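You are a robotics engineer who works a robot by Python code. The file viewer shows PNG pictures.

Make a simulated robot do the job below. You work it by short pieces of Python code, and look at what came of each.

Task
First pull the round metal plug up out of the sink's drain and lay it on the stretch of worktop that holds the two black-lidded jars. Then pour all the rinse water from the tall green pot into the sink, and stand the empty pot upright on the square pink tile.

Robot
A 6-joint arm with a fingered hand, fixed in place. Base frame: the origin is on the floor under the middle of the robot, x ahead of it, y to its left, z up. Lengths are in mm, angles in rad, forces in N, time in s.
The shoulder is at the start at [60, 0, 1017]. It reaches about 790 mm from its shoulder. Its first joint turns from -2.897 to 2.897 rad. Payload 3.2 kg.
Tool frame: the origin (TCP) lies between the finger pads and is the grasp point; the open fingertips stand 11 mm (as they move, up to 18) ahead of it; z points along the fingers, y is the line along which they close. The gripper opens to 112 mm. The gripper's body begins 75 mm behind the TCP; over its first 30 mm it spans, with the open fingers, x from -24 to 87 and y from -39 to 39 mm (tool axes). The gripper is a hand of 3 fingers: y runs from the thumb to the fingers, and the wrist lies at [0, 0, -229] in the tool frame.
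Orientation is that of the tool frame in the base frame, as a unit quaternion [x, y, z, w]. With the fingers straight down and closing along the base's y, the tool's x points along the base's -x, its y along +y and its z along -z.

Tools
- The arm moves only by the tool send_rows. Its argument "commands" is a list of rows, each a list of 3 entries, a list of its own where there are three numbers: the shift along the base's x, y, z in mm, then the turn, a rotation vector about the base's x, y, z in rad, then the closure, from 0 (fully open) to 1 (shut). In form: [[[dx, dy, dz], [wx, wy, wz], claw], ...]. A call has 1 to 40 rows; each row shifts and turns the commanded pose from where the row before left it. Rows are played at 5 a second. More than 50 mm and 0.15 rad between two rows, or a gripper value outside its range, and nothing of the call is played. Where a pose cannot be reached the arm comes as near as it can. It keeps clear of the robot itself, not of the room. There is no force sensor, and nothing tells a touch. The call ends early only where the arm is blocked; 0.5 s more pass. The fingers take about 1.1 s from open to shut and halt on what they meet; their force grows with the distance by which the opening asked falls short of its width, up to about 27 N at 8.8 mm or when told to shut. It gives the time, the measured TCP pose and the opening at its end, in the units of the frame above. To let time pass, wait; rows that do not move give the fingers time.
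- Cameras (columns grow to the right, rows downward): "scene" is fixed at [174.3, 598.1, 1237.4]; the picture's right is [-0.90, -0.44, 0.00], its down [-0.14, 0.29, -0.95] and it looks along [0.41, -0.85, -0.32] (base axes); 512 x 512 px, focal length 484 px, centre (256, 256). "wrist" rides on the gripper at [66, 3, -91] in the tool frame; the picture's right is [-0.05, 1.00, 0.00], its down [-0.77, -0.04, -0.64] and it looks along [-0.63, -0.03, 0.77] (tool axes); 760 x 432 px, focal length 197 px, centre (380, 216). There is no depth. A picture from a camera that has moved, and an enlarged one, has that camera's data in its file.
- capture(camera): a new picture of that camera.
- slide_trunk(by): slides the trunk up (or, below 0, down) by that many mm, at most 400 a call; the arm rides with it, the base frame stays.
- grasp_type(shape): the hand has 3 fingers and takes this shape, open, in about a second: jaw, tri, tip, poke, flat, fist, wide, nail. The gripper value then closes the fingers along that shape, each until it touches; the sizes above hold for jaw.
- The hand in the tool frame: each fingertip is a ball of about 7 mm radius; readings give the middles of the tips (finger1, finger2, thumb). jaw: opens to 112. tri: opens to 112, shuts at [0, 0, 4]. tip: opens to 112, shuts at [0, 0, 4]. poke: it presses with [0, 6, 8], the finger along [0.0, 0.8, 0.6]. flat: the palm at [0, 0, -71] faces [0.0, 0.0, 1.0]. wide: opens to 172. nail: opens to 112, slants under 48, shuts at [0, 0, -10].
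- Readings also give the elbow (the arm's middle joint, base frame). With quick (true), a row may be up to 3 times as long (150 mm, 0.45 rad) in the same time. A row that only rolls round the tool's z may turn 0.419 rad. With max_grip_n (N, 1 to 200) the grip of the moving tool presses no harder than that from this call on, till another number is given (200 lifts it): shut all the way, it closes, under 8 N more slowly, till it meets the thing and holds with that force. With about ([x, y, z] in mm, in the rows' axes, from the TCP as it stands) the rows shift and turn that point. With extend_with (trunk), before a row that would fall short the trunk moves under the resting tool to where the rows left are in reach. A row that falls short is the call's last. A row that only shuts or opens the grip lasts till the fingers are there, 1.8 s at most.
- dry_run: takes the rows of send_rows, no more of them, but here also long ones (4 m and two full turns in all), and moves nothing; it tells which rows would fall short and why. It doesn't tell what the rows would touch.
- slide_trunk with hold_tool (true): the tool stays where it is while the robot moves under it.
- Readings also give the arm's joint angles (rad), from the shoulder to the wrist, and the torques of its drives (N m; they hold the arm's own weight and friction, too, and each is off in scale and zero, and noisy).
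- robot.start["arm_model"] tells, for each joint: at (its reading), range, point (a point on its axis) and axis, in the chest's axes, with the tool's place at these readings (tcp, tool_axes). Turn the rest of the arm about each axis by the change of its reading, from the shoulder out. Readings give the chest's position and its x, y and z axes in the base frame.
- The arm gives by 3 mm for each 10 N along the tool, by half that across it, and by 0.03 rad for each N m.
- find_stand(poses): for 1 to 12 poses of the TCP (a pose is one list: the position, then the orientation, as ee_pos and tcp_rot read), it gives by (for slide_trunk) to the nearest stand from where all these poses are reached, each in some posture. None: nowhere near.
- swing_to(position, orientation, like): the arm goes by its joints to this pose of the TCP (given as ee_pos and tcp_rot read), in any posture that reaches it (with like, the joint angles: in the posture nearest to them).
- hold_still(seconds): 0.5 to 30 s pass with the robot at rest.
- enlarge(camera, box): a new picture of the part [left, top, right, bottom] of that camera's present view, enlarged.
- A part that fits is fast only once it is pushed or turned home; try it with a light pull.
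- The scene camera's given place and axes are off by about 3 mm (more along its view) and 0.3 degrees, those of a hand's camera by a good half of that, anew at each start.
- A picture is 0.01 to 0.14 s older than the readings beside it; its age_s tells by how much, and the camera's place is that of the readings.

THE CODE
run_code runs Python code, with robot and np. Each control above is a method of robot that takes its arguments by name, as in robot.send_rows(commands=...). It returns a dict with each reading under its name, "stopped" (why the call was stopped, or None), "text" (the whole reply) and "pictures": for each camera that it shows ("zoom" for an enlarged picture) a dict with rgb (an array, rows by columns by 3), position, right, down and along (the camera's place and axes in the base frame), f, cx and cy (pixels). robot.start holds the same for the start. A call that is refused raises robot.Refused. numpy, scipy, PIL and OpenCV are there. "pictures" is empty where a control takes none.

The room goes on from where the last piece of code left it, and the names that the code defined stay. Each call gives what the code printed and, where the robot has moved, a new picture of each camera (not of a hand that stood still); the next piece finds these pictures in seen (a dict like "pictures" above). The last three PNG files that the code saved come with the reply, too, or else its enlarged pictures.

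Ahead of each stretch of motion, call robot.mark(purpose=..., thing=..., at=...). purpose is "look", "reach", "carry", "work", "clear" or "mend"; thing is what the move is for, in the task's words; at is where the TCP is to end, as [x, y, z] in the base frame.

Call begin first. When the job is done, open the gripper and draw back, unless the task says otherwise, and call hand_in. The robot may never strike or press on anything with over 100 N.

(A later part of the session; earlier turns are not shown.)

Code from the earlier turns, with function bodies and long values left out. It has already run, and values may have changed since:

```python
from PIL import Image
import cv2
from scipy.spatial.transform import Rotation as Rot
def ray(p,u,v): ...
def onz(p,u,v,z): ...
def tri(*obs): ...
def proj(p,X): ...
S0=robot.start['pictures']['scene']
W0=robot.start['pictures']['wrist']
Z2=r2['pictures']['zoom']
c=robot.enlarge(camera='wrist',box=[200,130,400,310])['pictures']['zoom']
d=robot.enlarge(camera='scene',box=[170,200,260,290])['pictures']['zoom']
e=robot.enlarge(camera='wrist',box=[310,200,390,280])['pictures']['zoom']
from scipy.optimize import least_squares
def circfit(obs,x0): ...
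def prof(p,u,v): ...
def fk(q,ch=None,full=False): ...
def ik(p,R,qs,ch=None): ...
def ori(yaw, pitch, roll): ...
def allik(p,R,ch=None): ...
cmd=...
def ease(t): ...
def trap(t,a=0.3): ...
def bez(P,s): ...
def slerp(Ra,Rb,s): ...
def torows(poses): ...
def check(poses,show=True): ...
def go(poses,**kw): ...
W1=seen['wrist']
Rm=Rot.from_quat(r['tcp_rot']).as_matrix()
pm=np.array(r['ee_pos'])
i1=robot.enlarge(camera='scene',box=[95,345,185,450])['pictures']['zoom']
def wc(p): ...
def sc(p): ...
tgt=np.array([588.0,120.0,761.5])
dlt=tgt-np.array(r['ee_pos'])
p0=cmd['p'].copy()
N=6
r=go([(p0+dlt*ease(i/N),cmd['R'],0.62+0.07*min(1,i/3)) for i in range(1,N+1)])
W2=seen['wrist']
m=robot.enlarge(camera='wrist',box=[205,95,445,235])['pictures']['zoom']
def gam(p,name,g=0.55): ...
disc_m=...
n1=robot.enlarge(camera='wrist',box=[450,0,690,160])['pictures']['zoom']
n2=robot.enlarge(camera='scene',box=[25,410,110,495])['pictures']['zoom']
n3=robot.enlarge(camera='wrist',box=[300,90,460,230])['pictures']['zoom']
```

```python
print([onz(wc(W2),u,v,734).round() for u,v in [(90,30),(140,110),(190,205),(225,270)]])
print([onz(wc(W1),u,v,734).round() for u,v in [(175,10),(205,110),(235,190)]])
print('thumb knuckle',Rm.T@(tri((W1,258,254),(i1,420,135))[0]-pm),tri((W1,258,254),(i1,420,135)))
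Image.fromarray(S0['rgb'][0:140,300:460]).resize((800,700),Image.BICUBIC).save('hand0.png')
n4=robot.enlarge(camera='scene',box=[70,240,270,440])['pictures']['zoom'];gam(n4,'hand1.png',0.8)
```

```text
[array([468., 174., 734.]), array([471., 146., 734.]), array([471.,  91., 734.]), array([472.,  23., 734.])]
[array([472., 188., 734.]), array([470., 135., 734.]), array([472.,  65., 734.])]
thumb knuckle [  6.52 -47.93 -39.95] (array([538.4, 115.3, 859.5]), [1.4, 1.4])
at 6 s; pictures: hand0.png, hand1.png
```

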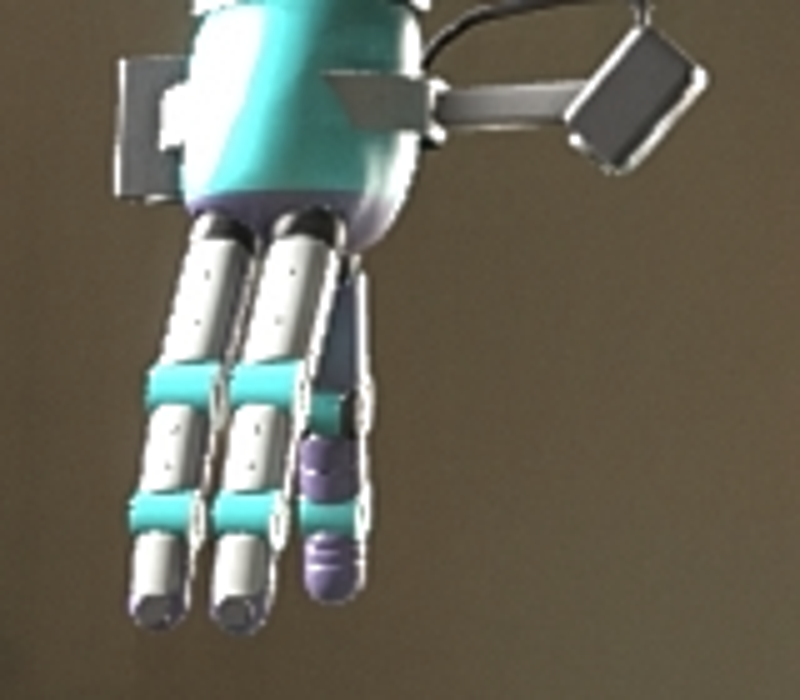

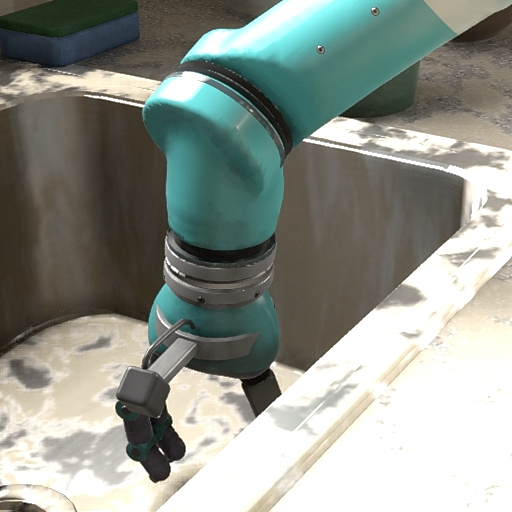

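```python
KN=np.array([539.0,123.8,760.0])
Rg=ori(0,90,-45)
print(Rg.round(2),np.degrees(Rot.from_matrix(Rg@cmd['R'].T).magnitude()))
pre=KN+[0,0,36]
N=10
P=[cmd['p'],cmd['p']+[0,0,55],[550,123,815],pre]
poses=[(bez(P,float(trap(i/N,0.25))),slerp(cmd['R'],Rg,float(trap((i-1)/(N-1),0.2))),0.69) for i in range(1,N+1)]
check(poses)
for pp,RR,g in poses:
    print([round(float(np.linalg.norm(pp+RR@np.array(t)-KN)),1) for t in [(0,-25,4),(0,-36,-14),(0,-48,-40),(10,24,4),(-10,24,4)]],(pp+RR@[0,-48,-40]).round())
```

```text
[[ 0.71  0.71  0.  ]
 [ 0.71 -0.71  0.  ]
 [ 0.    0.   -1.  ]] 57.51200560465987
[588. 118. 768.] d 4 w 0.000 g 0.69 [-0.22  1.1   0.    1.1  -0.25  0.93 -0.23] dq 0.03 e 0.0000
[587. 118. 779.] d 11 w 0.039 g 0.69 [-0.22  1.08  0.    1.1  -0.26  0.96 -0.2 ] dq 0.03 e 0.0000
[583. 118. 793.] d 14 w 0.115 g 0.69 [-0.23  1.05  0.    1.11 -0.29  1.01 -0.09] dq 0.11 e 0.0000
[576. 119. 802.] d 12 w 0.139 g 0.69 [-0.23  1.02  0.    1.12 -0.3   1.05  0.05] dq 0.14 e 0.0000
[568. 120. 807.] d 10 w 0.139 g 0.69 [-0.24  1.    0.    1.15 -0.31  1.07  0.19] dq 0.14 e 0.0000
[559. 122. 808.] d 9 w 0.139 g 0.69 [-0.25  0.98  0.    1.18 -0.32  1.08  0.33] dq 0.14 e 0.0000
[550. 123. 806.] d 9 w 0.139 g 0.69 [-0.25  0.97  0.    1.21 -0.31  1.08  0.47] dq 0.14 e 0.0000
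[543. 123. 801.] d 8 w 0.139 g 0.69 [-0.25  0.97  0.    1.22 -0.3   1.08  0.6 ] dq 0.14 e 0.0000
[540. 124. 797.] d 5 w 0.115 g 0.69 [-0.25  0.98  0.    1.22 -0.3   1.09  0.71] dq 0.10 e 0.0000
[539. 124. 796.] d 2 w 0.039 g 0.69 [-0.25  0.98  0.    1.22 -0.3   1.1   0.74] dq 0.03 e 0.0000
every row is in reach
fingertips at the last pose, as now bent (base frame): [[562.0, 114.0, 791.0], [548.0, 100.0, 791.0], [521.0, 142.0, 791.0]]
[27.7, 24.8, 44.2, 71.6, 76.0] [536. 107. 801.]
[28.5, 32.6, 54.5, 72.9, 76.7] [535. 109. 812.]
[33.1, 43.7, 68.0, 74.8, 76.8] [530. 115. 827.]
[38.2, 52.8, 78.8, 74.4, 74.6] [524. 123. 837.]
[41.8, 59.2, 86.4, 71.1, 70.0] [518. 131. 843.]
[43.6, 63.0, 91.1, 65.1, 63.4] [511. 139. 846.]
[43.9, 64.4, 93.0, 57.3, 55.5] [506. 146. 844.]
[42.7, 63.7, 92.3, 48.7, 47.6] [504. 152. 841.]
[41.2, 62.3, 90.7, 43.1, 42.8] [505. 156. 837.]
[40.6, 61.6, 89.9, 41.2, 41.2] [505. 158. 836.]
at 6 s; pictures: scene, wrist
```

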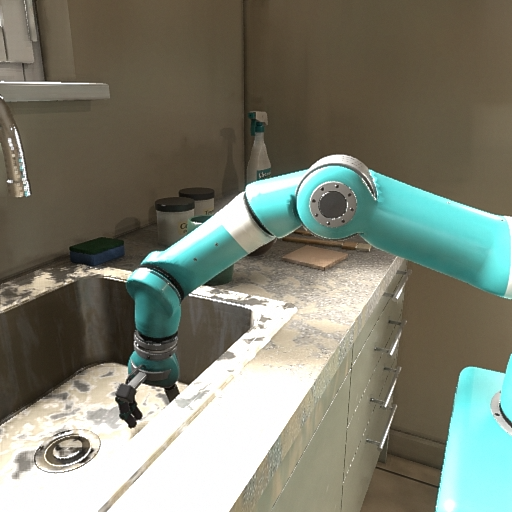

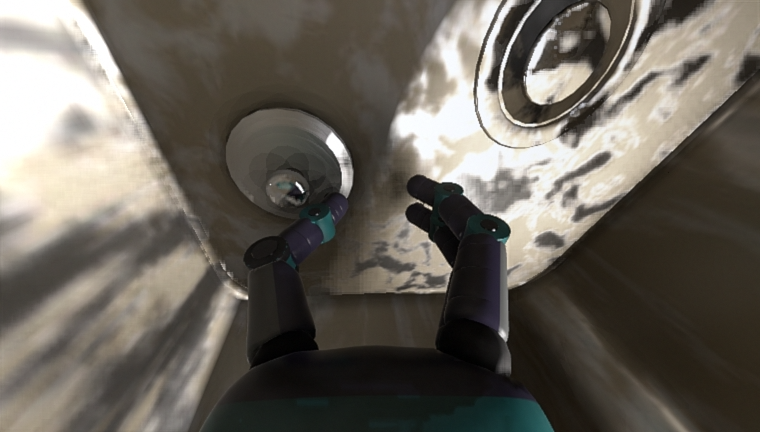

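```python
robot.mark(purpose='mend',thing='round metal plug',at=KN.tolist())
r=go(poses)
h3=robot.enlarge(camera='wrist',box=[300,110,460,240])['pictures']['zoom'];gam(h3,'h3.png',0.6)
print(proj(wc(h3),KN))
```

```text
time: 8.0
ee_pos: [538.4, 123.1, 795.4]
tcp_rot: [0.924, 0.383, 0.001, 0.0]
finger_gap: 34.0
shape: jaw
fingertips: [[10.3, 24.5, 2.9], [-9.7, 23.8, 3.6], [0.5, -24.8, 3.9]]
joint angles: [-0.253, 0.977, 0.0, 1.239, -0.293, 1.08, 0.749]
joint torques: [0.53, -14.26, 0.51, -4.92, 0.04, -0.08, -0.03]
elbow: [315.3, 66.1, 1154.8]
joints allow a turn about the tool's z of: [2.269, -3.665]
trunk travel left (down, up): [-500.0, 90.0]
chest position: [-0.6, -0.4, 1016.9]
chest axes: [[1.0, 0.0, -0.0001], [0.0, 1.0, 0.0], [0.0001, 0.0, 1.0]]
err [-0.6 -0.7 -0.6] [0.001, -0.002, 0.0]
[375.98 213.43]
at 8 s; pictures: scene, wrist, h3.png
```

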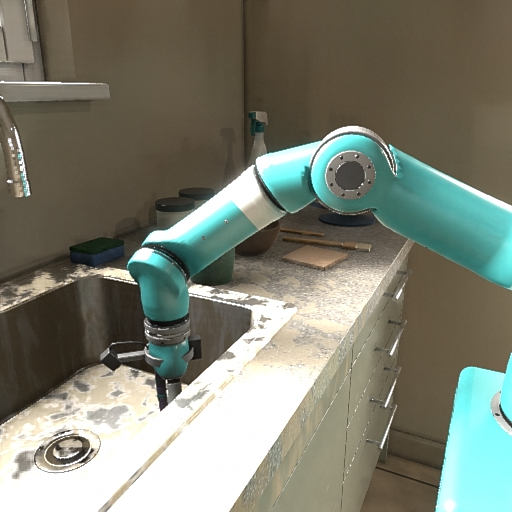

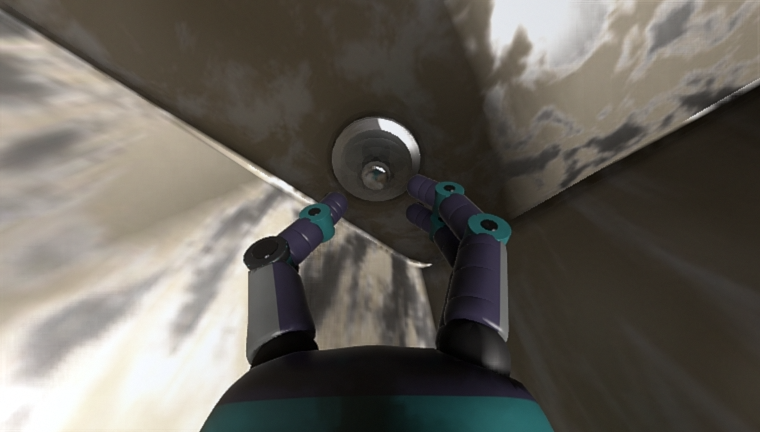

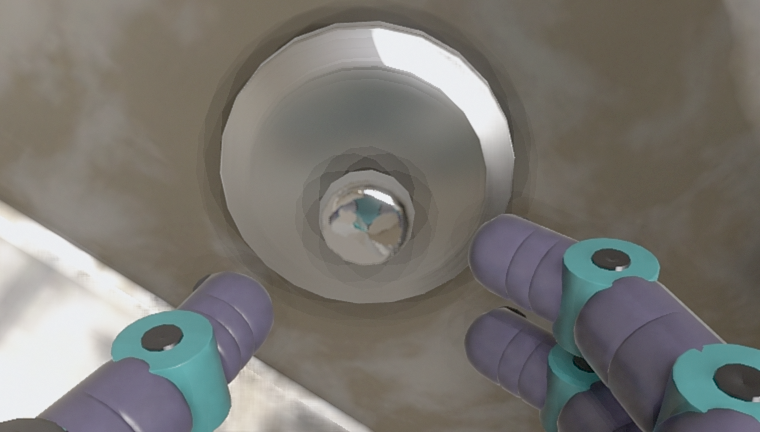

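```python
disc_3=[(220,175),(232,110),(275,50),(330,24),(385,22),(440,42),(490,90),(514,155),(510,200),(440,286),(365,303),(290,280),(240,230)]
print(circfit([(wc(h3),disc_3),(wc(m),disc_m)],[539,124,742,34]))
print(tri((wc(h3),367,218),(wc(m),264,289)))
print(tri((h3,367,218),(m,264,289)))
print(circfit([(h3,disc_3),(m,disc_m)],[539,124,742,34]))
for z in (756,758,760,762): print(onz(wc(h3),367,218,z))
```

```text
(array([540.7, 127.6, 751.1,  31.8]), array([ 0.5, -0.3,  0. , -0. , -0.2, -0.6, -0.8, -0.1,  0.3,  1. ,  1.1,  0.8,  0.5, -0.9, -0.4, -0.1,  0.1,  0.2,  0.2,  0.3,  0.4,  0.5,  0. ,  0. , -0.9,
       -0.8, -0.8]))
(array([539.8, 126.7, 765.6]), [0.7, 0.7])
(array([539.4, 129.2, 769.3]), [0.1, 0.1])
(array([540.2, 129.7, 754.9,  30.7]), array([ 0.7,  0.2,  0.8,  0.8,  0.6,  0.2, -0.2,  0.1,  0.3,  0.7,  0.7,  0.4,  0.4, -0.7, -0.4, -0.3, -0.2, -0.3, -0.4, -0.3, -0.3, -0.3, -0.7, -0.6, -0.6,
       -0.4, -0.5]))
[535.31 123.12 756.  ]
[536.12 123.81 758.  ]
[536.92 124.49 760.  ]
[537.72 125.17 762.  ]
at 8 s; pictures: none, as the robot has not moved
```

```python
tgt=np.array([538.0,125.2,763.0])
robot.mark(purpose='reach',thing='round metal plug',at=tgt.tolist())
dlt=tgt+[0.5,0.3,0.3]-cmd['p'];p0=cmd['p'].copy()
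N=4
poses=[(p0+dlt*ease(i/N),cmd['R'],0.69) for i in range(1,N+1)]
poses+=[(p0+dlt,cmd['R'],0.69),(p0+dlt,cmd['R'],1.0)]
r=go(poses,max_grip_n=18)
h4=robot.enlarge(camera='wrist',box=[290,110,470,260])['pictures']['zoom'];gam(h4,'h4.png',0.6)
```

```text
time: 10.3
ee_pos: [536.1, 125.1, 762.3]
tcp_rot: [0.923, 0.384, 0.001, 0.0]
finger_gap: 13.1
shape: jaw
fingertips: [[9.6, 14.7, 4.3], [-9.2, 11.9, 4.0], [-0.6, -13.9, 3.2]]
joint angles: [-0.258, 1.044, 0.0, 1.241, -0.269, 0.998, 0.777]
joint torques: [0.38, -14.32, 0.78, -4.85, 0.0, -0.11, -0.03]
elbow: [322.9, 68.7, 1137.3]
joints allow a turn about the tool's z of: [2.094, -3.665]
trunk travel left (down, up): [-500.0, 90.0]
chest position: [-0.6, -0.3, 1016.9]
chest axes: [[1.0, 0.0, -0.0001], [0.0, 1.0, -0.0001], [0.0001, 0.0001, 1.0]]
err [-2.4 -0.4 -1. ] [0.001, -0.002, 0.003]
at 10 s; pictures: scene, wrist, h4.png
```

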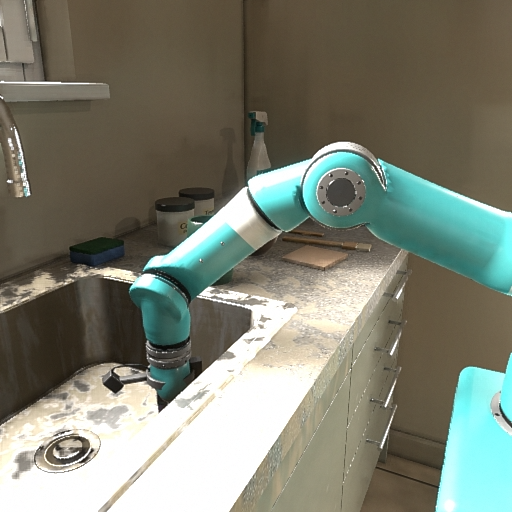

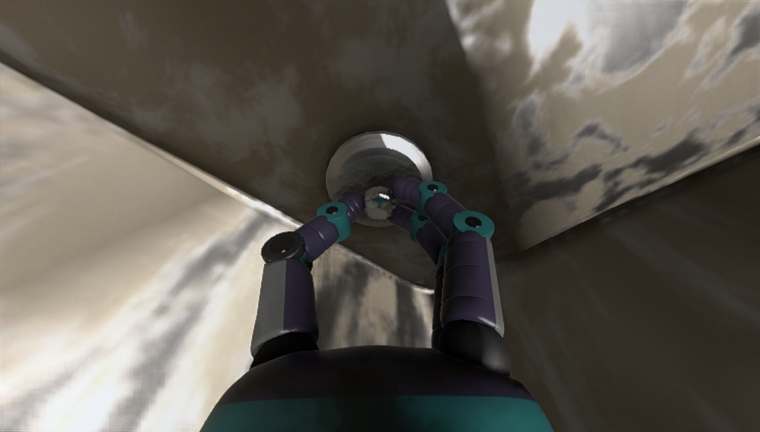

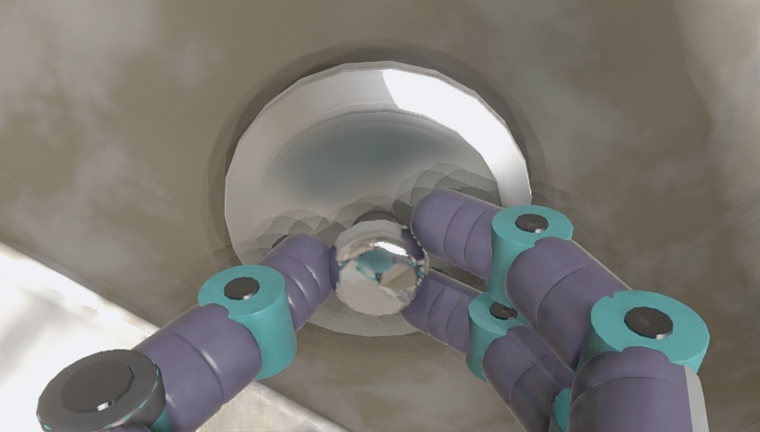

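```python
Rl=ori(-19,90,0)
p0=cmd['p'].copy();zg=r['ee_pos'][2]
robot.mark(purpose='work',thing='round metal plug',at=(p0+[0,0,45]).tolist())
r=go([(p0+[0,0,dz],cmd['R'],1.0) for dz in (3,10,20,32,45)])
h5=robot.enlarge(camera='wrist',box=[290,110,470,260])['pictures']['zoom'];gam(h5,'h5.png',0.6)
N=17
P=[cmd['p'],[545,125,1010],[520,110,1060],[440,-130,1050],[440,-155,985]]
poses=[(bez(P,float(trap(i/N,0.25))),slerp(cmd['R'],Rl,float(trap((i-2)/(N-3),0.25))),1.0) for i in range(1,N+1)]
check(poses)
```

```text
time: 11.8
ee_pos: [538.7, 126.7, 807.6]
tcp_rot: [0.923, 0.384, 0.001, 0.001]
finger_gap: 13.3
shape: jaw
fingertips: [[9.6, 14.7, 4.3], [-10.0, 10.7, 4.9], [-0.1, -11.3, 3.7]]
joint angles: [-0.258, 0.956, 0.0, 1.23, -0.304, 1.114, 0.74]
joint torques: [0.46, -14.39, 0.39, -4.93, -0.06, 0.03, -0.03]
elbow: [314.5, 65.5, 1158.9]
joints allow a turn about the tool's z of: [2.269, -3.665]
trunk travel left (down, up): [-500.0, 90.0]
chest position: [-0.6, -0.3, 1016.9]
chest axes: [[1.0, 0.0, -0.0001], [0.0, 1.0, -0.0001], [0.0001, 0.0001, 1.0]]
err [ 0.2  1.2 -0.7] [-0.001, -0.003, 0.003]
[539. 125. 816.] d 7 w 0.000 g 1.00 [-0.26  0.95  0.    1.22 -0.31  1.15  0.73] dq 0.03 e 0.0000
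[539. 125. 837.] d 21 w 0.000 g 1.00 [-0.26  0.91  0.    1.2  -0.33  1.21  0.71] dq 0.06 e 0.0000
[539. 124. 869.] d 32 w 0.015 g 1.00 [-0.25  0.86  0.    1.17 -0.37  1.31  0.69] dq 0.10 e 0.0000
[538. 121. 909.] d 40 w 0.046 g 1.00 [-0.25  0.81  0.    1.12 -0.41  1.44  0.68] dq 0.13 e 0.0000
[534. 113. 948.] d 40 w 0.076 g 1.00 [-0.23  0.75  0.    1.07 -0.46  1.57  0.69] dq 0.13 e 0.0000
[528.  99. 979.] d 35 w 0.103 g 1.00 [-0.21  0.7   0.    1.06 -0.5   1.66  0.73] dq 0.09 e 0.0000
[ 519.   79. 1002.] d 32 w 0.106 g 1.00 [-0.17  0.64  0.    1.08 -0.52  1.72  0.78] dq 0.06 e 0.0000
[ 508.   53. 1019.] d 32 w 0.106 g 1.00 [-0.12  0.57  0.    1.13 -0.53  1.74  0.82] dq 0.06 e 0.0000
[ 496.   22. 1029.] d 35 w 0.106 g 1.00 [-0.05  0.51  0.    1.19 -0.53  1.73  0.86] dq 0.07 e 0.0000
[ 483.  -13. 1033.] d 37 w 0.106 g 1.00 [ 0.03  0.46  0.    1.26 -0.52  1.71  0.9 ] dq 0.08 e 0.0000
[ 471.  -49. 1032.] d 39 w 0.106 g 1.00 [ 0.12  0.42  0.    1.33 -0.5   1.67  0.93] dq 0.09 e 0.0000
[ 459.  -85. 1026.] d 38 w 0.106 g 1.00 [ 0.21  0.4   0.    1.38 -0.49  1.63  0.97] dq 0.09 e 0.0000
[ 449. -117. 1016.] d 35 w 0.103 g 1.00 [ 0.29  0.4   0.    1.43 -0.46  1.57  1.01] dq 0.08 e 0.0000
[ 443. -139. 1004.] d 25 w 0.076 g 1.00 [ 0.35  0.41  0.    1.46 -0.44  1.52  1.05] dq 0.05 e 0.0000
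[ 441. -150.  994.] d 15 w 0.046 g 1.00 [ 0.37  0.42  0.    1.48 -0.43  1.48  1.09] dq 0.04 e 0.0000
[ 440. -154.  987.] d 8 w 0.015 g 1.00 [ 0.38  0.43  0.    1.49 -0.42  1.45  1.1 ] dq 0.03 e 0.0000
[ 440. -155.  985.] d 3 w 0.000 g 1.00 [ 0.39  0.43  0.    1.49 -0.42  1.45  1.1 ] dq 0.01 e 0.0000
every row is in reach
fingertips at the last pose, as now bent (base frame): [[444.0, -172.0, 980.0], [426.0, -162.0, 980.0], [443.0, -143.0, 981.0]]
at 12 s; pictures: scene, wrist, h5.png
```

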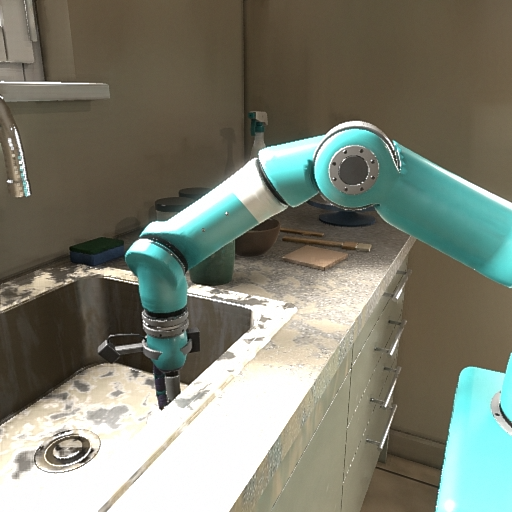

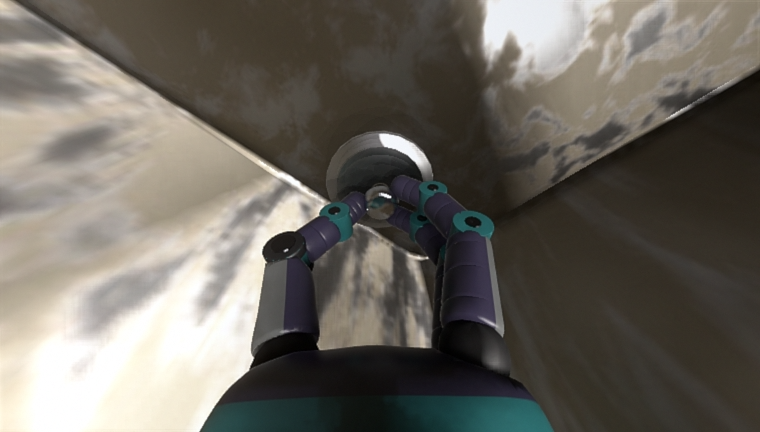

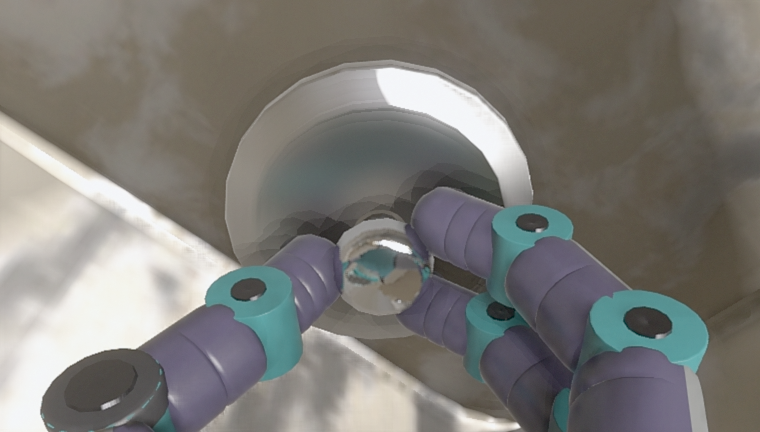

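```python
robot.mark(purpose='carry',thing='round metal plug',at=[440,-155,940])
r=go(poses)
S3=seen['scene'] if 'scene' in seen else None
u,v=proj(S0,[440,-155,960])
s5=robot.enlarge(camera='scene',box=[int(u-45),int(v-45),int(u+45),int(v+45)])['pictures']['zoom']
s6=robot.enlarge(camera='scene',box=[0,370,190,512])['pictures']['zoom']
```

```text
time: 15.7
ee_pos: [438.1, -155.4, 984.7]
tcp_rot: [0.986, -0.165, 0.0, 0.001]
finger_gap: 10.1
shape: jaw
fingertips: [[10.0, 16.5, 4.4], [-9.9, 5.5, 1.8], [0.7, -8.1, 1.2]]
joint angles: [0.389, 0.424, 0.0, 1.503, -0.412, 1.438, 1.101]
joint torques: [0.8, -9.89, 0.51, -5.38, -0.06, -0.01, -0.05]
elbow: [201.1, -58.3, 1273.7]
joints allow a turn about the tool's z of: [1.92, -4.014]
trunk travel left (down, up): [-500.0, 90.0]
chest position: [-0.6, -0.4, 1016.9]
chest axes: [[1.0, 0.0, -0.0001], [0.0, 1.0, 0.0], [0.0001, 0.0, 1.0]]
err [-1.9 -0.4 -0.3] [-0.002, 0.0, -0.0]
at 16 s; pictures: scene, wrist, 042_zoom.png, 043_zoom.png
```

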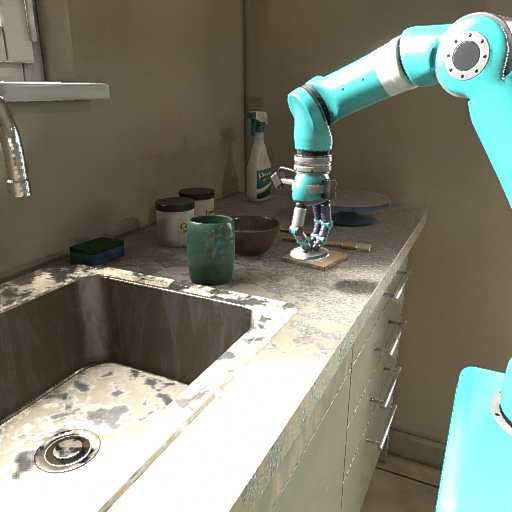

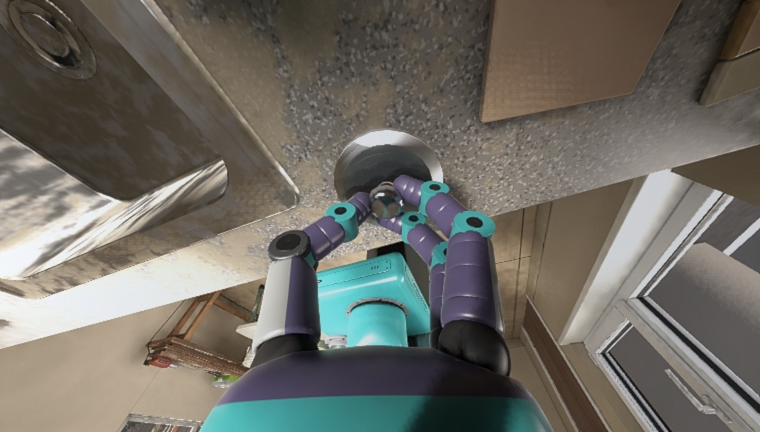

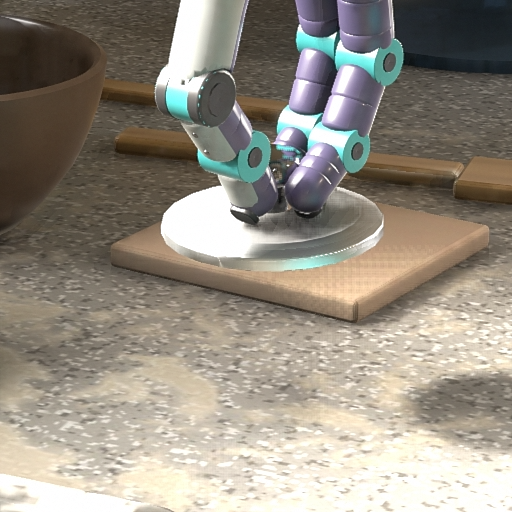

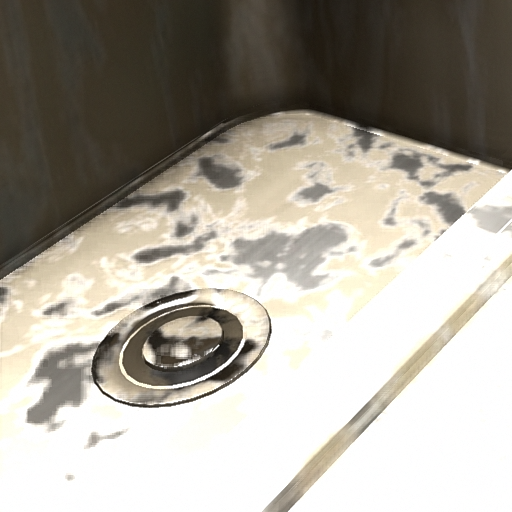

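```python
W4=seen['wrist']
print(circfit([(sc(s5),[(161,223),(384,221),(275,259),(200,247),(345,248),(200,192),(350,193)]),(wc(W4),[(334,180),(343,150),(363,134),(388,130),(413,136),(433,152),(443,176)])],[445,-157,968,34]))
print('tile',tri((wc(W4),483,121),(sc(Z2),393,315),(wc(c),329,77)),tri((wc(W4),634,91),(sc(Z2),443,287),(wc(c),207,65)))
print('sinkcorner',tri((wc(W4),299,203),(sc(Z2),335,397),(wc(c),529,51)))
print('counter front edge',[[onz(p,u,v,z).round(1)[0] for p,u,v in [(wc(W4),700,160),(wc(W4),520,209),(wc(W4),100,322),(wc(W0),300,100),(sc(S0),427,211),(sc(S0),300,402)]] for z in (905,910,915)])
```

```text
(array([ 439.5, -161.1,  969.8,   33.5]), array([ 1.3, -0.1,  1. ,  0.8, -0.6,  0.3,  1.6, -1.4, -0.1,  0.4, -0.2, -0.5, -0.6,  0.2]))
tile (array([ 436.5, -236.9,  917.8]), [0.4, 0.5, 0.6]) (array([ 419.1, -332.9,  918.5]), [1.1, 1.7, 2.6])
sinkcorner (array([423.6, -63.6, 913.1]), [1.5, 1.6, 1.7])
counter front edge [[np.float64(324.2), np.float64(323.4), np.float64(322.7), np.float64(331.5), np.float64(328.5), np.float64(332.7)], [np.float64(329.4), np.float64(328.6), np.float64(328.0), np.float64(330.8), np.float64(326.2), np.float64(330.4)], [np.float64(334.5), np.float64(333.8), np.float64(333.2), np.float64(330.1), np.float64(323.9), np.float64(328.0)]]
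at 16 s; pictures: none, as the robot has not moved
```

```python
p0=cmd['p'].copy()
robot.mark(purpose='carry',thing='round metal plug',at=[440,-155,933])
r=go([(p0+[0,0,-dz],cmd['R'],1.0) for dz in (5,18,33,44,50,52)])
u,v=proj(S0,[440,-158,920])
s7=robot.enlarge(camera='scene',box=[int(u-42),int(v-42),int(u+43),int(v+43)])['pictures']['zoom']
```

```text
time: 17.4
ee_pos: [439.1, -153.1, 933.7]
tcp_rot: [0.986, -0.165, 0.0, 0.001]
finger_gap: 9.5
shape: jaw
fingertips: [[9.8, 15.0, 3.5], [-10.4, 1.7, 0.6], [0.0, -8.7, 2.6]]
joint angles: [0.384, 0.478, 0.0, 1.621, -0.337, 1.223, 1.18]
joint torques: [0.59, -11.34, 0.54, -4.75, -0.01, -0.09, -0.03]
elbow: [215.2, -60.2, 1266.6]
joints allow a turn about the tool's z of: [1.745, -4.189]
trunk travel left (down, up): [-500.0, 90.0]
chest position: [-0.7, -0.4, 1016.9]
chest axes: [[1.0, 0.0, 0.0], [0.0, 1.0, 0.0], [0.0, 0.0, 1.0]]
err [-0.9  1.9  0.7] [-0.002, 0.0, -0.0]
at 17 s; pictures: scene, wrist, 046_zoom.png
```

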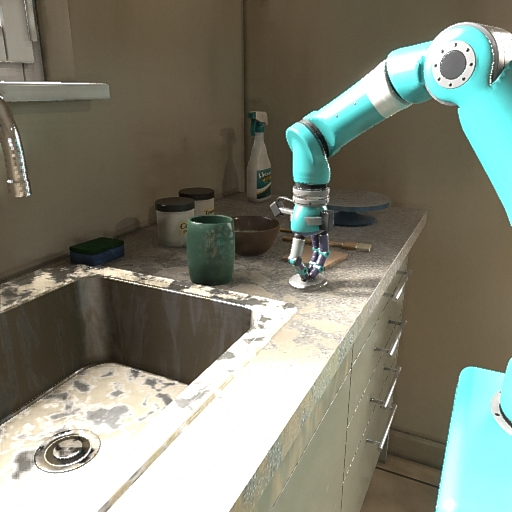

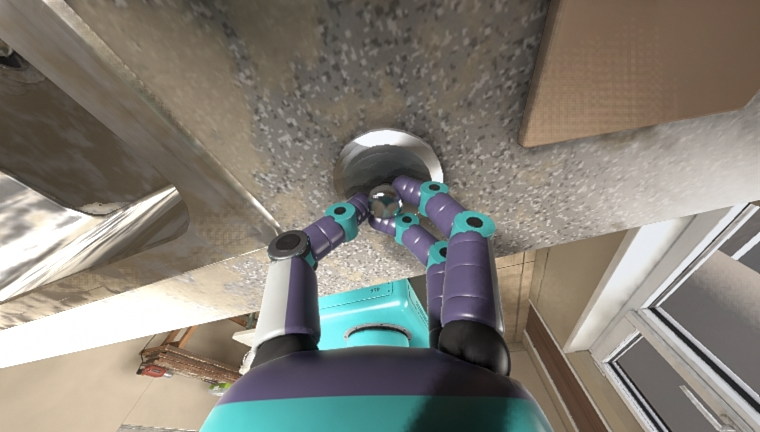

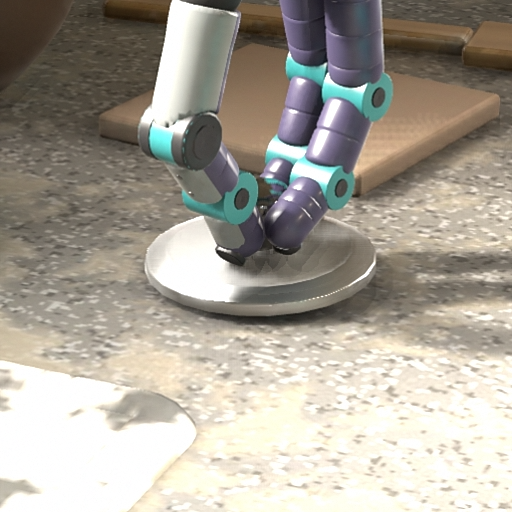

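```python
d2=robot.enlarge(camera='scene',box=[170,200,260,290])['pictures']['zoom']
print('pot pic diff',np.abs(d2['rgb'].astype(float)-d['rgb']).mean())
print(circfit([(sc(d),[(102,112),(360,113),(230,84),(230,136),(160,90),(300,90),(160,131),(300,131)]),(wc(e),[(266,285),(458,310),(350,237),(380,358),(300,244),(420,256),(300,336),(440,341)])],[607,-113,1022,38]))
POT=np.array([609.0,-111.0,968.0])
Rq=ori(-11,15,0)
pre=POT-80*Rq[:,2]+[0,0,8]
qa,_=ik(np.array([430,-150,990.]),cmd['R'],cmd['q'])
qb,e_=ik(pre,Rq,[0.21,0.4,0,2.2,0.24,-1.0,1.84]);print(pre,qa,qb,e_)
for s in np.linspace(0,1,11):
    pp,RR,Pj=fk(qa+(qb-qa)*s,full=True)
    tips=[pp+RR@np.array(t) for t in [(10,63,4),(-10,63,4),(0,-64,4)]]
    print(pp.round(),RR[:,2].round(2),'tips',[t.round().tolist() for t in tips],'dpot',round(min(np.linalg.norm(t[:2]-POT[:2]) for t in tips)),'cam',(pp+RR@[87,0,-95]).round())
```

```text
pot pic diff 3.1701571146647134
(array([ 610.4, -110.5, 1022.6,   38.2]), array([-0.2,  3.3, -1.8, -1.2, -1.8, -2.4, -1.8, -0.3,  0.2,  0.6, -1.2,  0.8,  0.2, -1.7, -0.4,  1.8]))
[533.15 -96.26 996.71] [ 0.38  0.39  0.    1.54 -0.41  1.44  1.11] [ 0.21  0.34  0.    2.41  0.27 -1.07  1.87] 3.610084604574463e-09
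[ 430. -150.  990.] [ 0. -0. -1.] tips [[419.0, -213.0, 986.0], [400.0, -206.0, 986.0], [451.0, -89.0, 986.0]] dpot 160 cam [ 512. -178. 1085.]
[ 451. -154.  971.] [ 0.11 -0.06 -0.99] tips [[442.0, -218.0, 970.0], [423.0, -212.0, 968.0], [470.0, -93.0, 966.0]] dpot 141 cam [ 523. -174. 1076.]
[ 472. -155.  957.] [ 0.22 -0.1  -0.97] tips [[465.0, -218.0, 958.0], [446.0, -213.0, 953.0], [490.0, -94.0, 951.0]] dpot 121 cam [ 532. -167. 1070.]
[ 492. -153.  947.] [ 0.34 -0.14 -0.93] tips [[486.0, -216.0, 950.0], [468.0, -212.0, 943.0], [509.0, -91.0, 940.0]] dpot 102 cam [ 538. -159. 1067.]
[ 509. -148.  942.] [ 0.46 -0.16 -0.87] tips [[504.0, -212.0, 946.0], [487.0, -208.0, 937.0], [527.0, -87.0, 936.0]] dpot 85 cam [ 540. -150. 1067.]
[ 524. -143.  942.] [ 0.57 -0.18 -0.8 ] tips [[519.0, -206.0, 947.0], [503.0, -203.0, 935.0], [542.0, -81.0, 936.0]] dpot 73 cam [ 538. -141. 1070.]
[ 535. -136.  946.] [ 0.68 -0.19 -0.71] tips [[530.0, -199.0, 952.0], [516.0, -196.0, 938.0], [554.0, -74.0, 941.0]] dpot 67 cam [ 532. -131. 1074.]
[ 542. -128.  954.] [ 0.77 -0.2  -0.61] tips [[536.0, -191.0, 960.0], [524.0, -188.0, 944.0], [560.0, -66.0, 950.0]] dpot 66 cam [ 521. -120. 1080.]
[ 544. -119.  965.] [ 0.84 -0.2  -0.5 ] tips [[538.0, -182.0, 972.0], [528.0, -180.0, 955.0], [562.0, -57.0, 963.0]] dpot 72 cam [ 506. -109. 1088.]
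[ 541. -108.  980.] [ 0.9  -0.2  -0.38] tips [[535.0, -171.0, 988.0], [527.0, -170.0, 969.0], [558.0, -47.0, 978.0]] dpot 82 cam [ 487.  -97. 1096.]
[533. -96. 997.] [ 0.95 -0.18 -0.26] tips [[527.0, -159.0, 1005.0], [522.0, -158.0, 986.0], [549.0, -34.0, 996.0]] dpot 95 cam [ 465.  -83. 1105.]
at 17 s; pictures: 048_zoom.png
```

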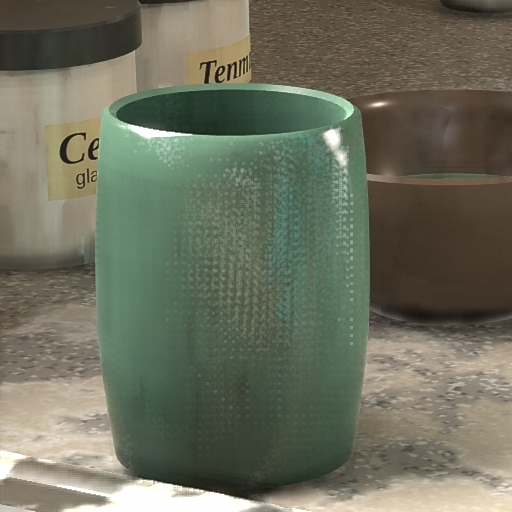

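```python
p0=cmd['p']+[0,0,-1.0];R0=cmd['R']
end=np.array([430,-142,1015.]);Re=ori(-18,75,0)
robot.mark(purpose='clear',thing='round metal plug',at=end.tolist())
poses=[(p0,R0,1.0),(p0,R0,0.62)]
N=6
P=[p0,p0+[0,0,50],end]
for i in range(1,N+1):
    poses.append((bez(P,float(trap(i/N,0.3))),slerp(R0,Re,float(trap((i-1)/(N-1),0.25))),0.62*max(0,1-max(0,i-1)/(N-1))))
r=go(poses)
pre=POT-95*Rq[:,2]+[0,0,10]
qa=np.array(r['joint angles'])
qb,e_=ik(pre,Rq,[0.21,0.4,0,2.2,0.24,-1.0,1.84]);print(pre,qa,qb,e_)
for s in np.linspace(0,1,11):
    pp,RR,Pj=fk(qa+(qb-qa)*s,full=True)
    tips=[pp+RR@np.array(t) for t in [(10,63,4),(-10,63,4),(0,-64,4)]]
    print(pp.round(),RR[:,2].round(2),'tips',[t.round().tolist() for t in tips],'dpot',round(min(np.linalg.norm(t[:2]-POT[:2]) for t in tips)),'cam',(pp+RR@[87,0,-95]).round())
u,v=proj(S0,[440,-158,920])
s8=robot.enlarge(camera='scene',box=[int(u-42),int(v-42),int(u+43),int(v+43)])['pictures']['zoom']
```

```text
time: 20.3
ee_pos: [430.0, -143.1, 1012.9]
tcp_rot: [0.979, -0.155, 0.133, 0.022]
finger_gap: 108.8
shape: jaw
fingertips: [[10.0, 63.0, 5.5], [-10.2, 62.4, 5.6], [0.0, -61.1, 3.9]]
joint angles: [0.379, 0.162, 0.0, 1.803, -0.264, 1.058, 1.211]
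joint torques: [0.13, -6.82, 0.65, -5.42, -0.07, -0.11, 0.01]
elbow: [136.7, -28.0, 1304.2]
joints allow a turn about the tool's z of: [1.745, -4.189]
trunk travel left (down, up): [-500.0, 90.0]
chest position: [-0.9, -0.3, 1016.9]
chest axes: [[1.0, 0.0, 0.0002], [0.0, 1.0, -0.0001], [-0.0002, 0.0001, 1.0]]
err [ 0.  -1.1 -2.1] [-0.004, -0.008, -0.0]
[ 518.92  -93.49 1002.59] [ 0.38  0.16  0.    1.8  -0.26  1.06  1.21] [ 0.21  0.29  0.    2.46  0.27 -1.08  1.87] 4.048085043345347e-09
[ 429. -144. 1014.] [ 0.26 -0.08 -0.96] tips [[420.0, -207.0, 1013.0], [402.0, -201.0, 1008.0], [450.0, -83.0, 1010.0]] dpot 161 cam [ 485. -162. 1129.]
[ 449. -146. 1000.] [ 0.34 -0.12 -0.93] tips [[441.0, -210.0, 1001.0], [423.0, -204.0, 994.0], [469.0, -85.0, 996.0]] dpot 142 cam [ 494. -158. 1121.]
[ 468. -146.  990.] [ 0.43 -0.15 -0.89] tips [[460.0, -210.0, 992.0], [443.0, -205.0, 983.0], [487.0, -85.0, 985.0]] dpot 124 cam [ 501. -153. 1114.]
[ 484. -144.  982.] [ 0.52 -0.18 -0.84] tips [[477.0, -208.0, 986.0], [461.0, -203.0, 975.0], [504.0, -84.0, 977.0]] dpot 109 cam [ 505. -147. 1109.]
[ 498. -141.  977.] [ 0.6  -0.19 -0.77] tips [[491.0, -204.0, 982.0], [476.0, -200.0, 970.0], [518.0, -80.0, 972.0]] dpot 96 cam [ 506. -140. 1106.]
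[ 510. -136.  975.] [ 0.68 -0.21 -0.7 ] tips [[502.0, -199.0, 981.0], [489.0, -196.0, 967.0], [530.0, -75.0, 971.0]] dpot 87 cam [ 504. -132. 1104.]
[ 518. -130.  976.] [ 0.75 -0.21 -0.62] tips [[511.0, -193.0, 983.0], [499.0, -190.0, 967.0], [538.0, -69.0, 973.0]] dpot 82 cam [ 499. -123. 1104.]
[ 523. -123.  980.] [ 0.81 -0.22 -0.54] tips [[516.0, -186.0, 987.0], [506.0, -184.0, 970.0], [543.0, -62.0, 977.0]] dpot 82 cam [ 491. -114. 1104.]
[ 525. -115.  986.] [ 0.87 -0.21 -0.45] tips [[518.0, -178.0, 993.0], [509.0, -176.0, 975.0], [544.0, -53.0, 984.0]] dpot 87 cam [ 481. -104. 1106.]
[ 524. -105.  993.] [ 0.91 -0.2  -0.35] tips [[517.0, -168.0, 1001.0], [510.0, -167.0, 982.0], [541.0, -43.0, 992.0]] dpot 96 cam [ 467.  -93. 1108.]
[ 519.  -93. 1003.] [ 0.95 -0.18 -0.26] tips [[513.0, -157.0, 1011.0], [508.0, -156.0, 992.0], [535.0, -31.0, 1002.0]] dpot 106 cam [ 451.  -80. 1111.]
at 20 s; pictures: scene, wrist, 050_zoom.png
```

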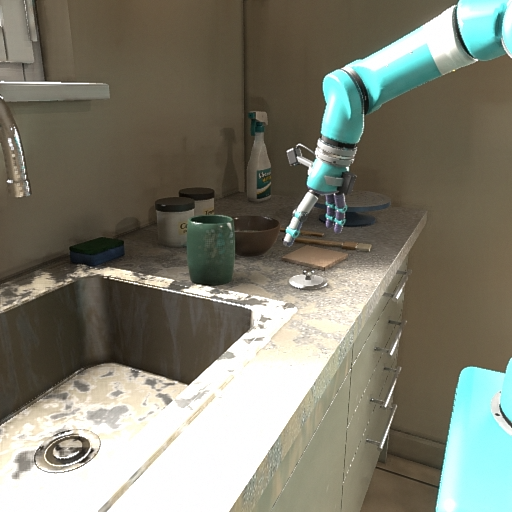

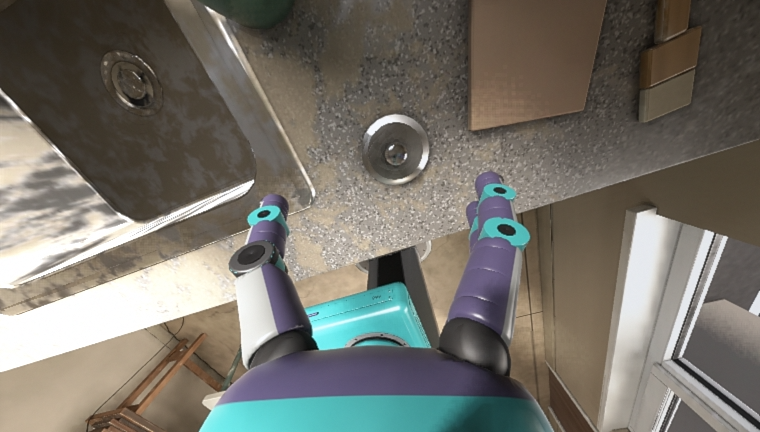

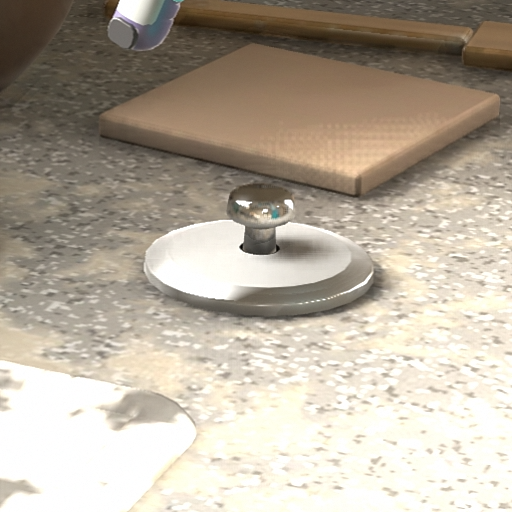

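```python
W5=seen['wrist']
robot.mark(purpose='reach',thing='tall green pot',at=POT.tolist())
r=robot.swing_to(position=pre.tolist(),orientation=Rot.from_matrix(Rq).as_quat().tolist(),like=qb.tolist())
print(r['text'])
cmd.update(p=pre.copy(),R=Rq,g=0.0,q=np.array(r['joint angles']))
print(np.array(r['ee_pos'])-pre,(Rot.from_quat(r['tcp_rot'])*Rot.from_matrix(Rq).inv()).as_rotvec())
```

```text
time: 22.8
ee_pos: [518.3, -93.2, 1003.4]
tcp_rot: [0.79, -0.075, 0.606, 0.058]
finger_gap: 110.6
shape: jaw
fingertips: [[9.7, 63.0, 4.4], [-10.4, 62.1, 3.2], [0.1, -64.1, 2.9]]
joint angles: [0.209, 0.29, 0.0, 2.463, 0.269, -1.077, 1.869]
joint torques: [0.19, -6.75, 0.72, -3.58, 0.0, -0.68, 0.03]
elbow: [176.4, -23.7, 1292.0]
trunk travel left (down, up): [-500.0, 90.0]
chest position: [-0.7, -0.4, 1016.9]
chest axes: [[1.0, 0.0, 0.0], [0.0, 1.0, 0.0], [0.0, 0.0, 1.0]]
[-0.62  0.29  0.81] [-0.  0.  0.]
at 23 s; pictures: scene, wrist
```

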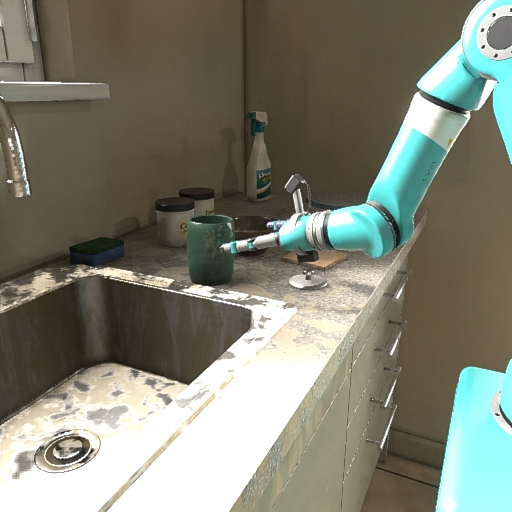

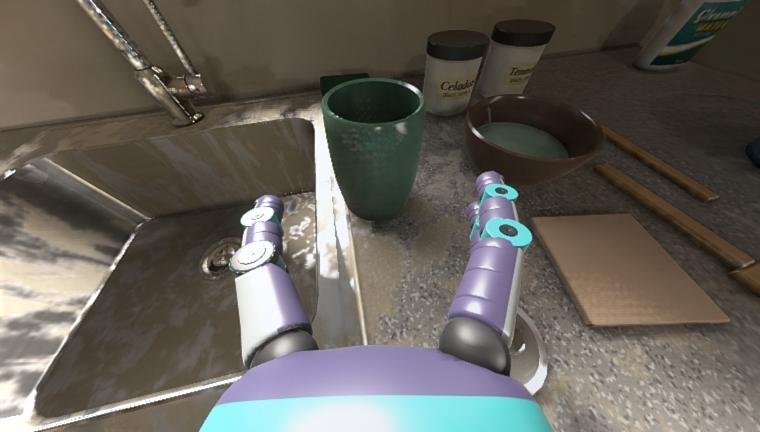

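```python
W6=seen['wrist']
p6=robot.enlarge(camera='wrist',box=[290,65,460,230])['pictures']['zoom'];gam(p6,'p6.png',0.65)
t6=robot.enlarge(camera='wrist',box=[450,80,750,340])['pictures']['zoom'];gam(t6,'t6.png',0.8)
```

```text
at 23 s; pictures: p6.png, t6.png
```

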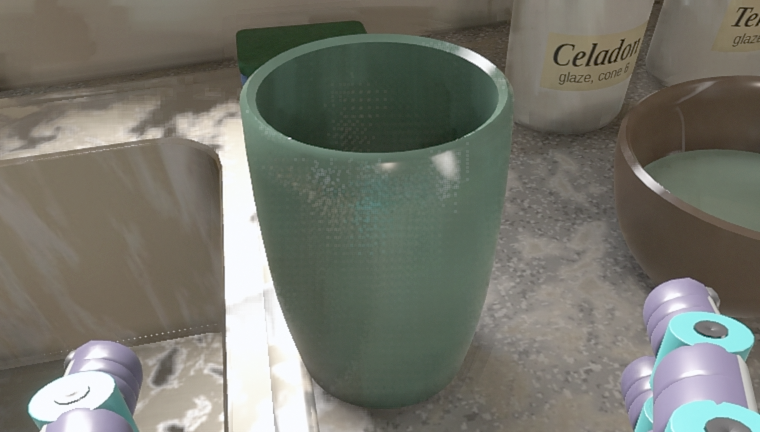

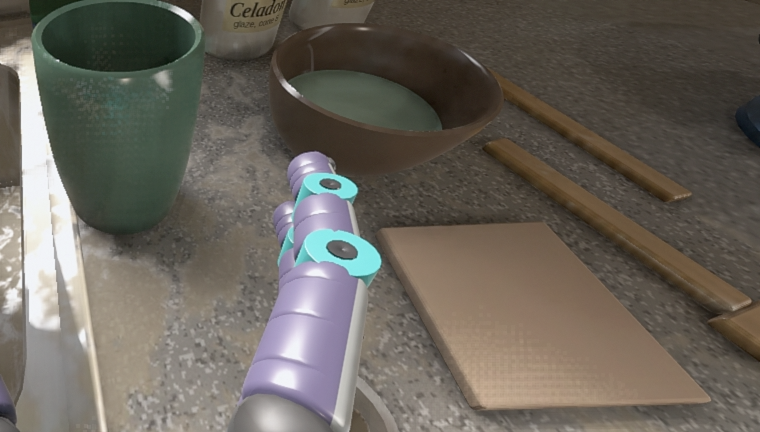

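```python
in6=[(256,100),(498,96),(370,42),(378,154),(290,60),(450,55),(292,138),(465,135)]
out6=[(241,103),(513,100),(375,34),(290,50),(455,45)]
ind=[(114,112),(347,113),(230,89),(230,135),(160,95),(300,95),(160,129),(300,129)]
ine=[(274,287),(450,308),(352,239),(378,350),(305,246),(415,259),(303,329),(435,335)]
print('inner',circfit([(wc(p6),in6),(sc(d),ind),(wc(e),ine)],[609,-111,1022,35]))
print('inner',circfit([(wc(p6),in6),(sc(d),ind)],[609,-111,1022,35]))
for z in (1020,1022,1024):
    pts=np.array([onz(wc(p6),u,v,z) for u,v in in6])[:,:2]
    s=least_squares(lambda x:np.linalg.norm(pts-x[:2],axis=1)-x[2],[609,-111,34]);print(z,s.x,s.fun)
C=np.array([609,-111.])
for uv in [(241,103),(513,100),(254,200),(503,200),(280,300),(485,300),(310,370),(462,365)]: print(uv,prof(wc(p6),*uv))
print('bowl',circfit([(wc(t6),[(271,70),(345,22),(440,38),(503,90),(460,128),(380,133),(300,103)]),(sc(Z2),[(299,221),(240,204),(240,240)])],[603,-267,977,65]))
tc=[tri((wc(t6),*w6),(sc(Z2),*s),(wc(c),*w)) for w6,s,w in [((709,399),(443,287),(207,65)),((477,404),(393,315),(329,77)),((383,229),(303,294),(346,172)),((545,223),(356,267),(240,162))]]
print(tc);TILE=np.mean([t[0] for t in tc],0);print(TILE)
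print(np.mean([onz(wc(t6),*w,918) for w in [(709,399),(477,404),(383,229),(545,223)]],0))
print('tap base',onz(wc(W6),186,120,914))
```

```text
inner (array([ 608.6, -110.1, 1020.6,   35. ]), array([ 1. ,  1. , -3.5,  3.2, -2. , -5.8,  2.3,  3.4,  1.3,  1.1, -0.4, -2.9,  0.1, -0.9, -3.9, -2.6,  0.6,  0.9, -2.4,  2. , -1.1, -3.8,  1.1,  3.1]))
inner (array([ 603.6, -108.3, 1021.3,   33.8]), array([ 0.1,  1.2, -2. ,  1.8, -0.9, -3.5,  0.8,  2.5,  4.4, -1.2,  0.2, -2.9,  1.4, -0.9, -2.9, -3.3]))
1020 [ 601.68 -107.53   33.55] [ 0.14  1.17  0.11 -0.34  1.85 -2.55 -1.92  1.53]
1022 [ 597.2  -106.85   32.58] [ 0.14  1.14  0.1  -0.33  1.8  -2.48 -1.86  1.49]
1024 [ 592.72 -106.17   31.6 ] [ 0.13  1.11  0.1  -0.32  1.75 -2.41 -1.81  1.44]
(241, 103) (41.2, 1020.2)
(513, 100) (38.6, 1015.7)
(254, 200) (45.4, 991.2)
(503, 200) (39.9, 983.5)
(280, 300) (46.8, 947.6)
(485, 300) (38.5, 936.7)
(310, 370) (42.9, 900.3)
(462, 365) (31.8, 891.0)
bowl (array([ 607.8, -264.6,  976.9,   62.3]), array([-0.6, -0.9,  0.3,  0.6, -1.2,  1.2,  0.7, -0.5,  1.6,  0.8]))
[(array([ 419.5, -334. ,  916.8]), [2.2, 1.2, 2.8]), (array([ 437.1, -236.3,  916.6]), [2.1, 0.9, 1.4]), (array([ 532.7, -256.2,  916.9]), [2.2, 0.7, 2.8]), (array([ 514.9, -352.6,  918. ]), [3.6, 0.7, 3.5])]
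[ 476.05 -294.77  917.08]
[ 474.68 -290.19  918.  ]
tap base [864.33 198.3  914.  ]
at 23 s; pictures: none, as the robot has not moved
```

```python
def ellfit(obs,x0):
    th=np.linspace(0,2*np.pi,1441)
    def res(x):
        ca,sa=np.cos(x[5]),np.sin(x[5])
        E=np.c_[x[0]+x[3]*np.cos(th)*ca-x[4]*np.sin(th)*sa,x[1]+x[3]*np.cos(th)*sa+x[4]*np.sin(th)*ca,np.full_like(th,x[2])]
        r_=[]
        for p,pts in obs:
            D=E-p['position'];z=D@p['along'];U=np.c_[p['cx']+p['f']*(D@p['right'])/z,p['cy']+p['f']*(D@p['down'])/z]
            for uv in pts:
                dd=np.linalg.norm(U-uv,axis=1);k=min(dd.argmin(),len(th)-2);t=U[k+1]-U[k];t/=np.linalg.norm(t);w=np.array(uv)-U[k]
                r_.append((t[0]*w[1]-t[1]*w[0])*z[k]/p['f'])
        return r_
    s=least_squares(res,x0,diff_step=1e-4);return s.x,np.round(s.fun,1)
x_,f_=ellfit([(wc(p6),in6),(sc(d),ind),(wc(e),ine)],[609,-111,1021,36,32,0.6]);print(x_,np.degrees(x_[5]),f_)
x_,f_=ellfit([(wc(p6),in6),(sc(d),ind)],[609,-111,1021,36,32,0.6]);print(x_,np.degrees(x_[5]),f_)
C=x_[:2]
print('wrist');
for uv in [(241,103),(513,100),(254,200),(503,200),(280,300),(485,300),(310,370),(462,365)]: print(uv,prof(wc(p6),*uv))
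print('scene')
for uv in [(102,112),(360,113),(96,200),(367,200),(95,280),(370,280),(100,360),(366,360),(115,455),(353,452)]: print(uv,prof(sc(d),*uv))
print('bottom front',onz(wc(p6),385,409,910.5),onz(sc(d),240,488,910.5),onz(wc(e),390,57,910.5))
```

```text
[ 609.61 -110.12 1019.77   36.75   33.19    0.76] 43.616092329762054 [ 1.5 -0.4 -3.5  3.7 -2.8 -4.6  3.5  2.8  0.4  0.4  0.6 -3.1  0.9 -0.2 -4.2 -2.5  0.7 -0.1 -2.3  2.1 -2.1 -2.5  2.6  1.7]
[ 601.86 -106.72 1021.62   37.83   30.31    0.41] 23.45548563434127 [ 1.   1.5 -2.4  0.5 -3.1 -1.   1.6 -0.   2.4 -2.9  1.2 -2.3  1.5 -0.  -2.3 -3. ]
wrist
(241, 103) (36.3, 1023.2)
(513, 100) (39.7, 1019.5)
(254, 200) (40.3, 995.3)
(503, 200) (40.9, 989.0)
(280, 300) (41.6, 953.5)
(485, 300) (39.6, 944.6)
(310, 370) (37.9, 908.3)
(462, 365) (33.3, 901.1)
scene
(102, 112) (43.0, 1024.7)
(360, 113) (35.8, 1022.4)
(96, 200) (46.0, 997.0)
(367, 200) (37.5, 994.5)
(95, 280) (47.5, 971.2)
(370, 280) (38.1, 968.3)
(100, 360) (47.2, 944.7)
(366, 360) (36.5, 941.6)
(115, 455) (43.9, 912.4)
(353, 452) (31.8, 910.3)
bottom front [567.94 -97.61 910.5 ] [590.75 -79.67 910.5 ] [ 574.63 -106.75  910.5 ]
at 23 s; pictures: none, as the robot has not moved
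```

```python
d3=robot.enlarge(camera='scene',box=[170,200,260,290])['pictures']['zoom']
def overlay(p,curves,name,g=0.7,pts=()):
    im=np.ascontiguousarray(np.clip((p['rgb']/255.)**g*255,0,255).astype('uint8'))
    for cv_ in curves:
        for X in cv_:
            u,v=proj(p,X);cv2.circle(im,(int(round(u)),int(round(v))),1,(255,0,0),-1)
    for u,v in pts: cv2.circle(im,(u,v),3,(255,255,0),1)
    Image.fromarray(im).save(name)
th=np.linspace(0,2*np.pi,60)
def circ(c_,z,rr): return np.c_[c_[0]+rr*np.cos(th),c_[1]+rr*np.sin(th),np.full_like(th,z)]
cur=[circ([607,-109],1021.5,34.5),circ([607,-109],910.5,36)]
overlay(wc(p6),cur,'o1.png',pts=in6);overlay(sc(d3),cur,'o2.png',pts=ind);overlay(wc(e),cur,'o3.png',pts=ine)
```

```text
at 23 s; pictures: o1.png, o2.png, o3.png
```

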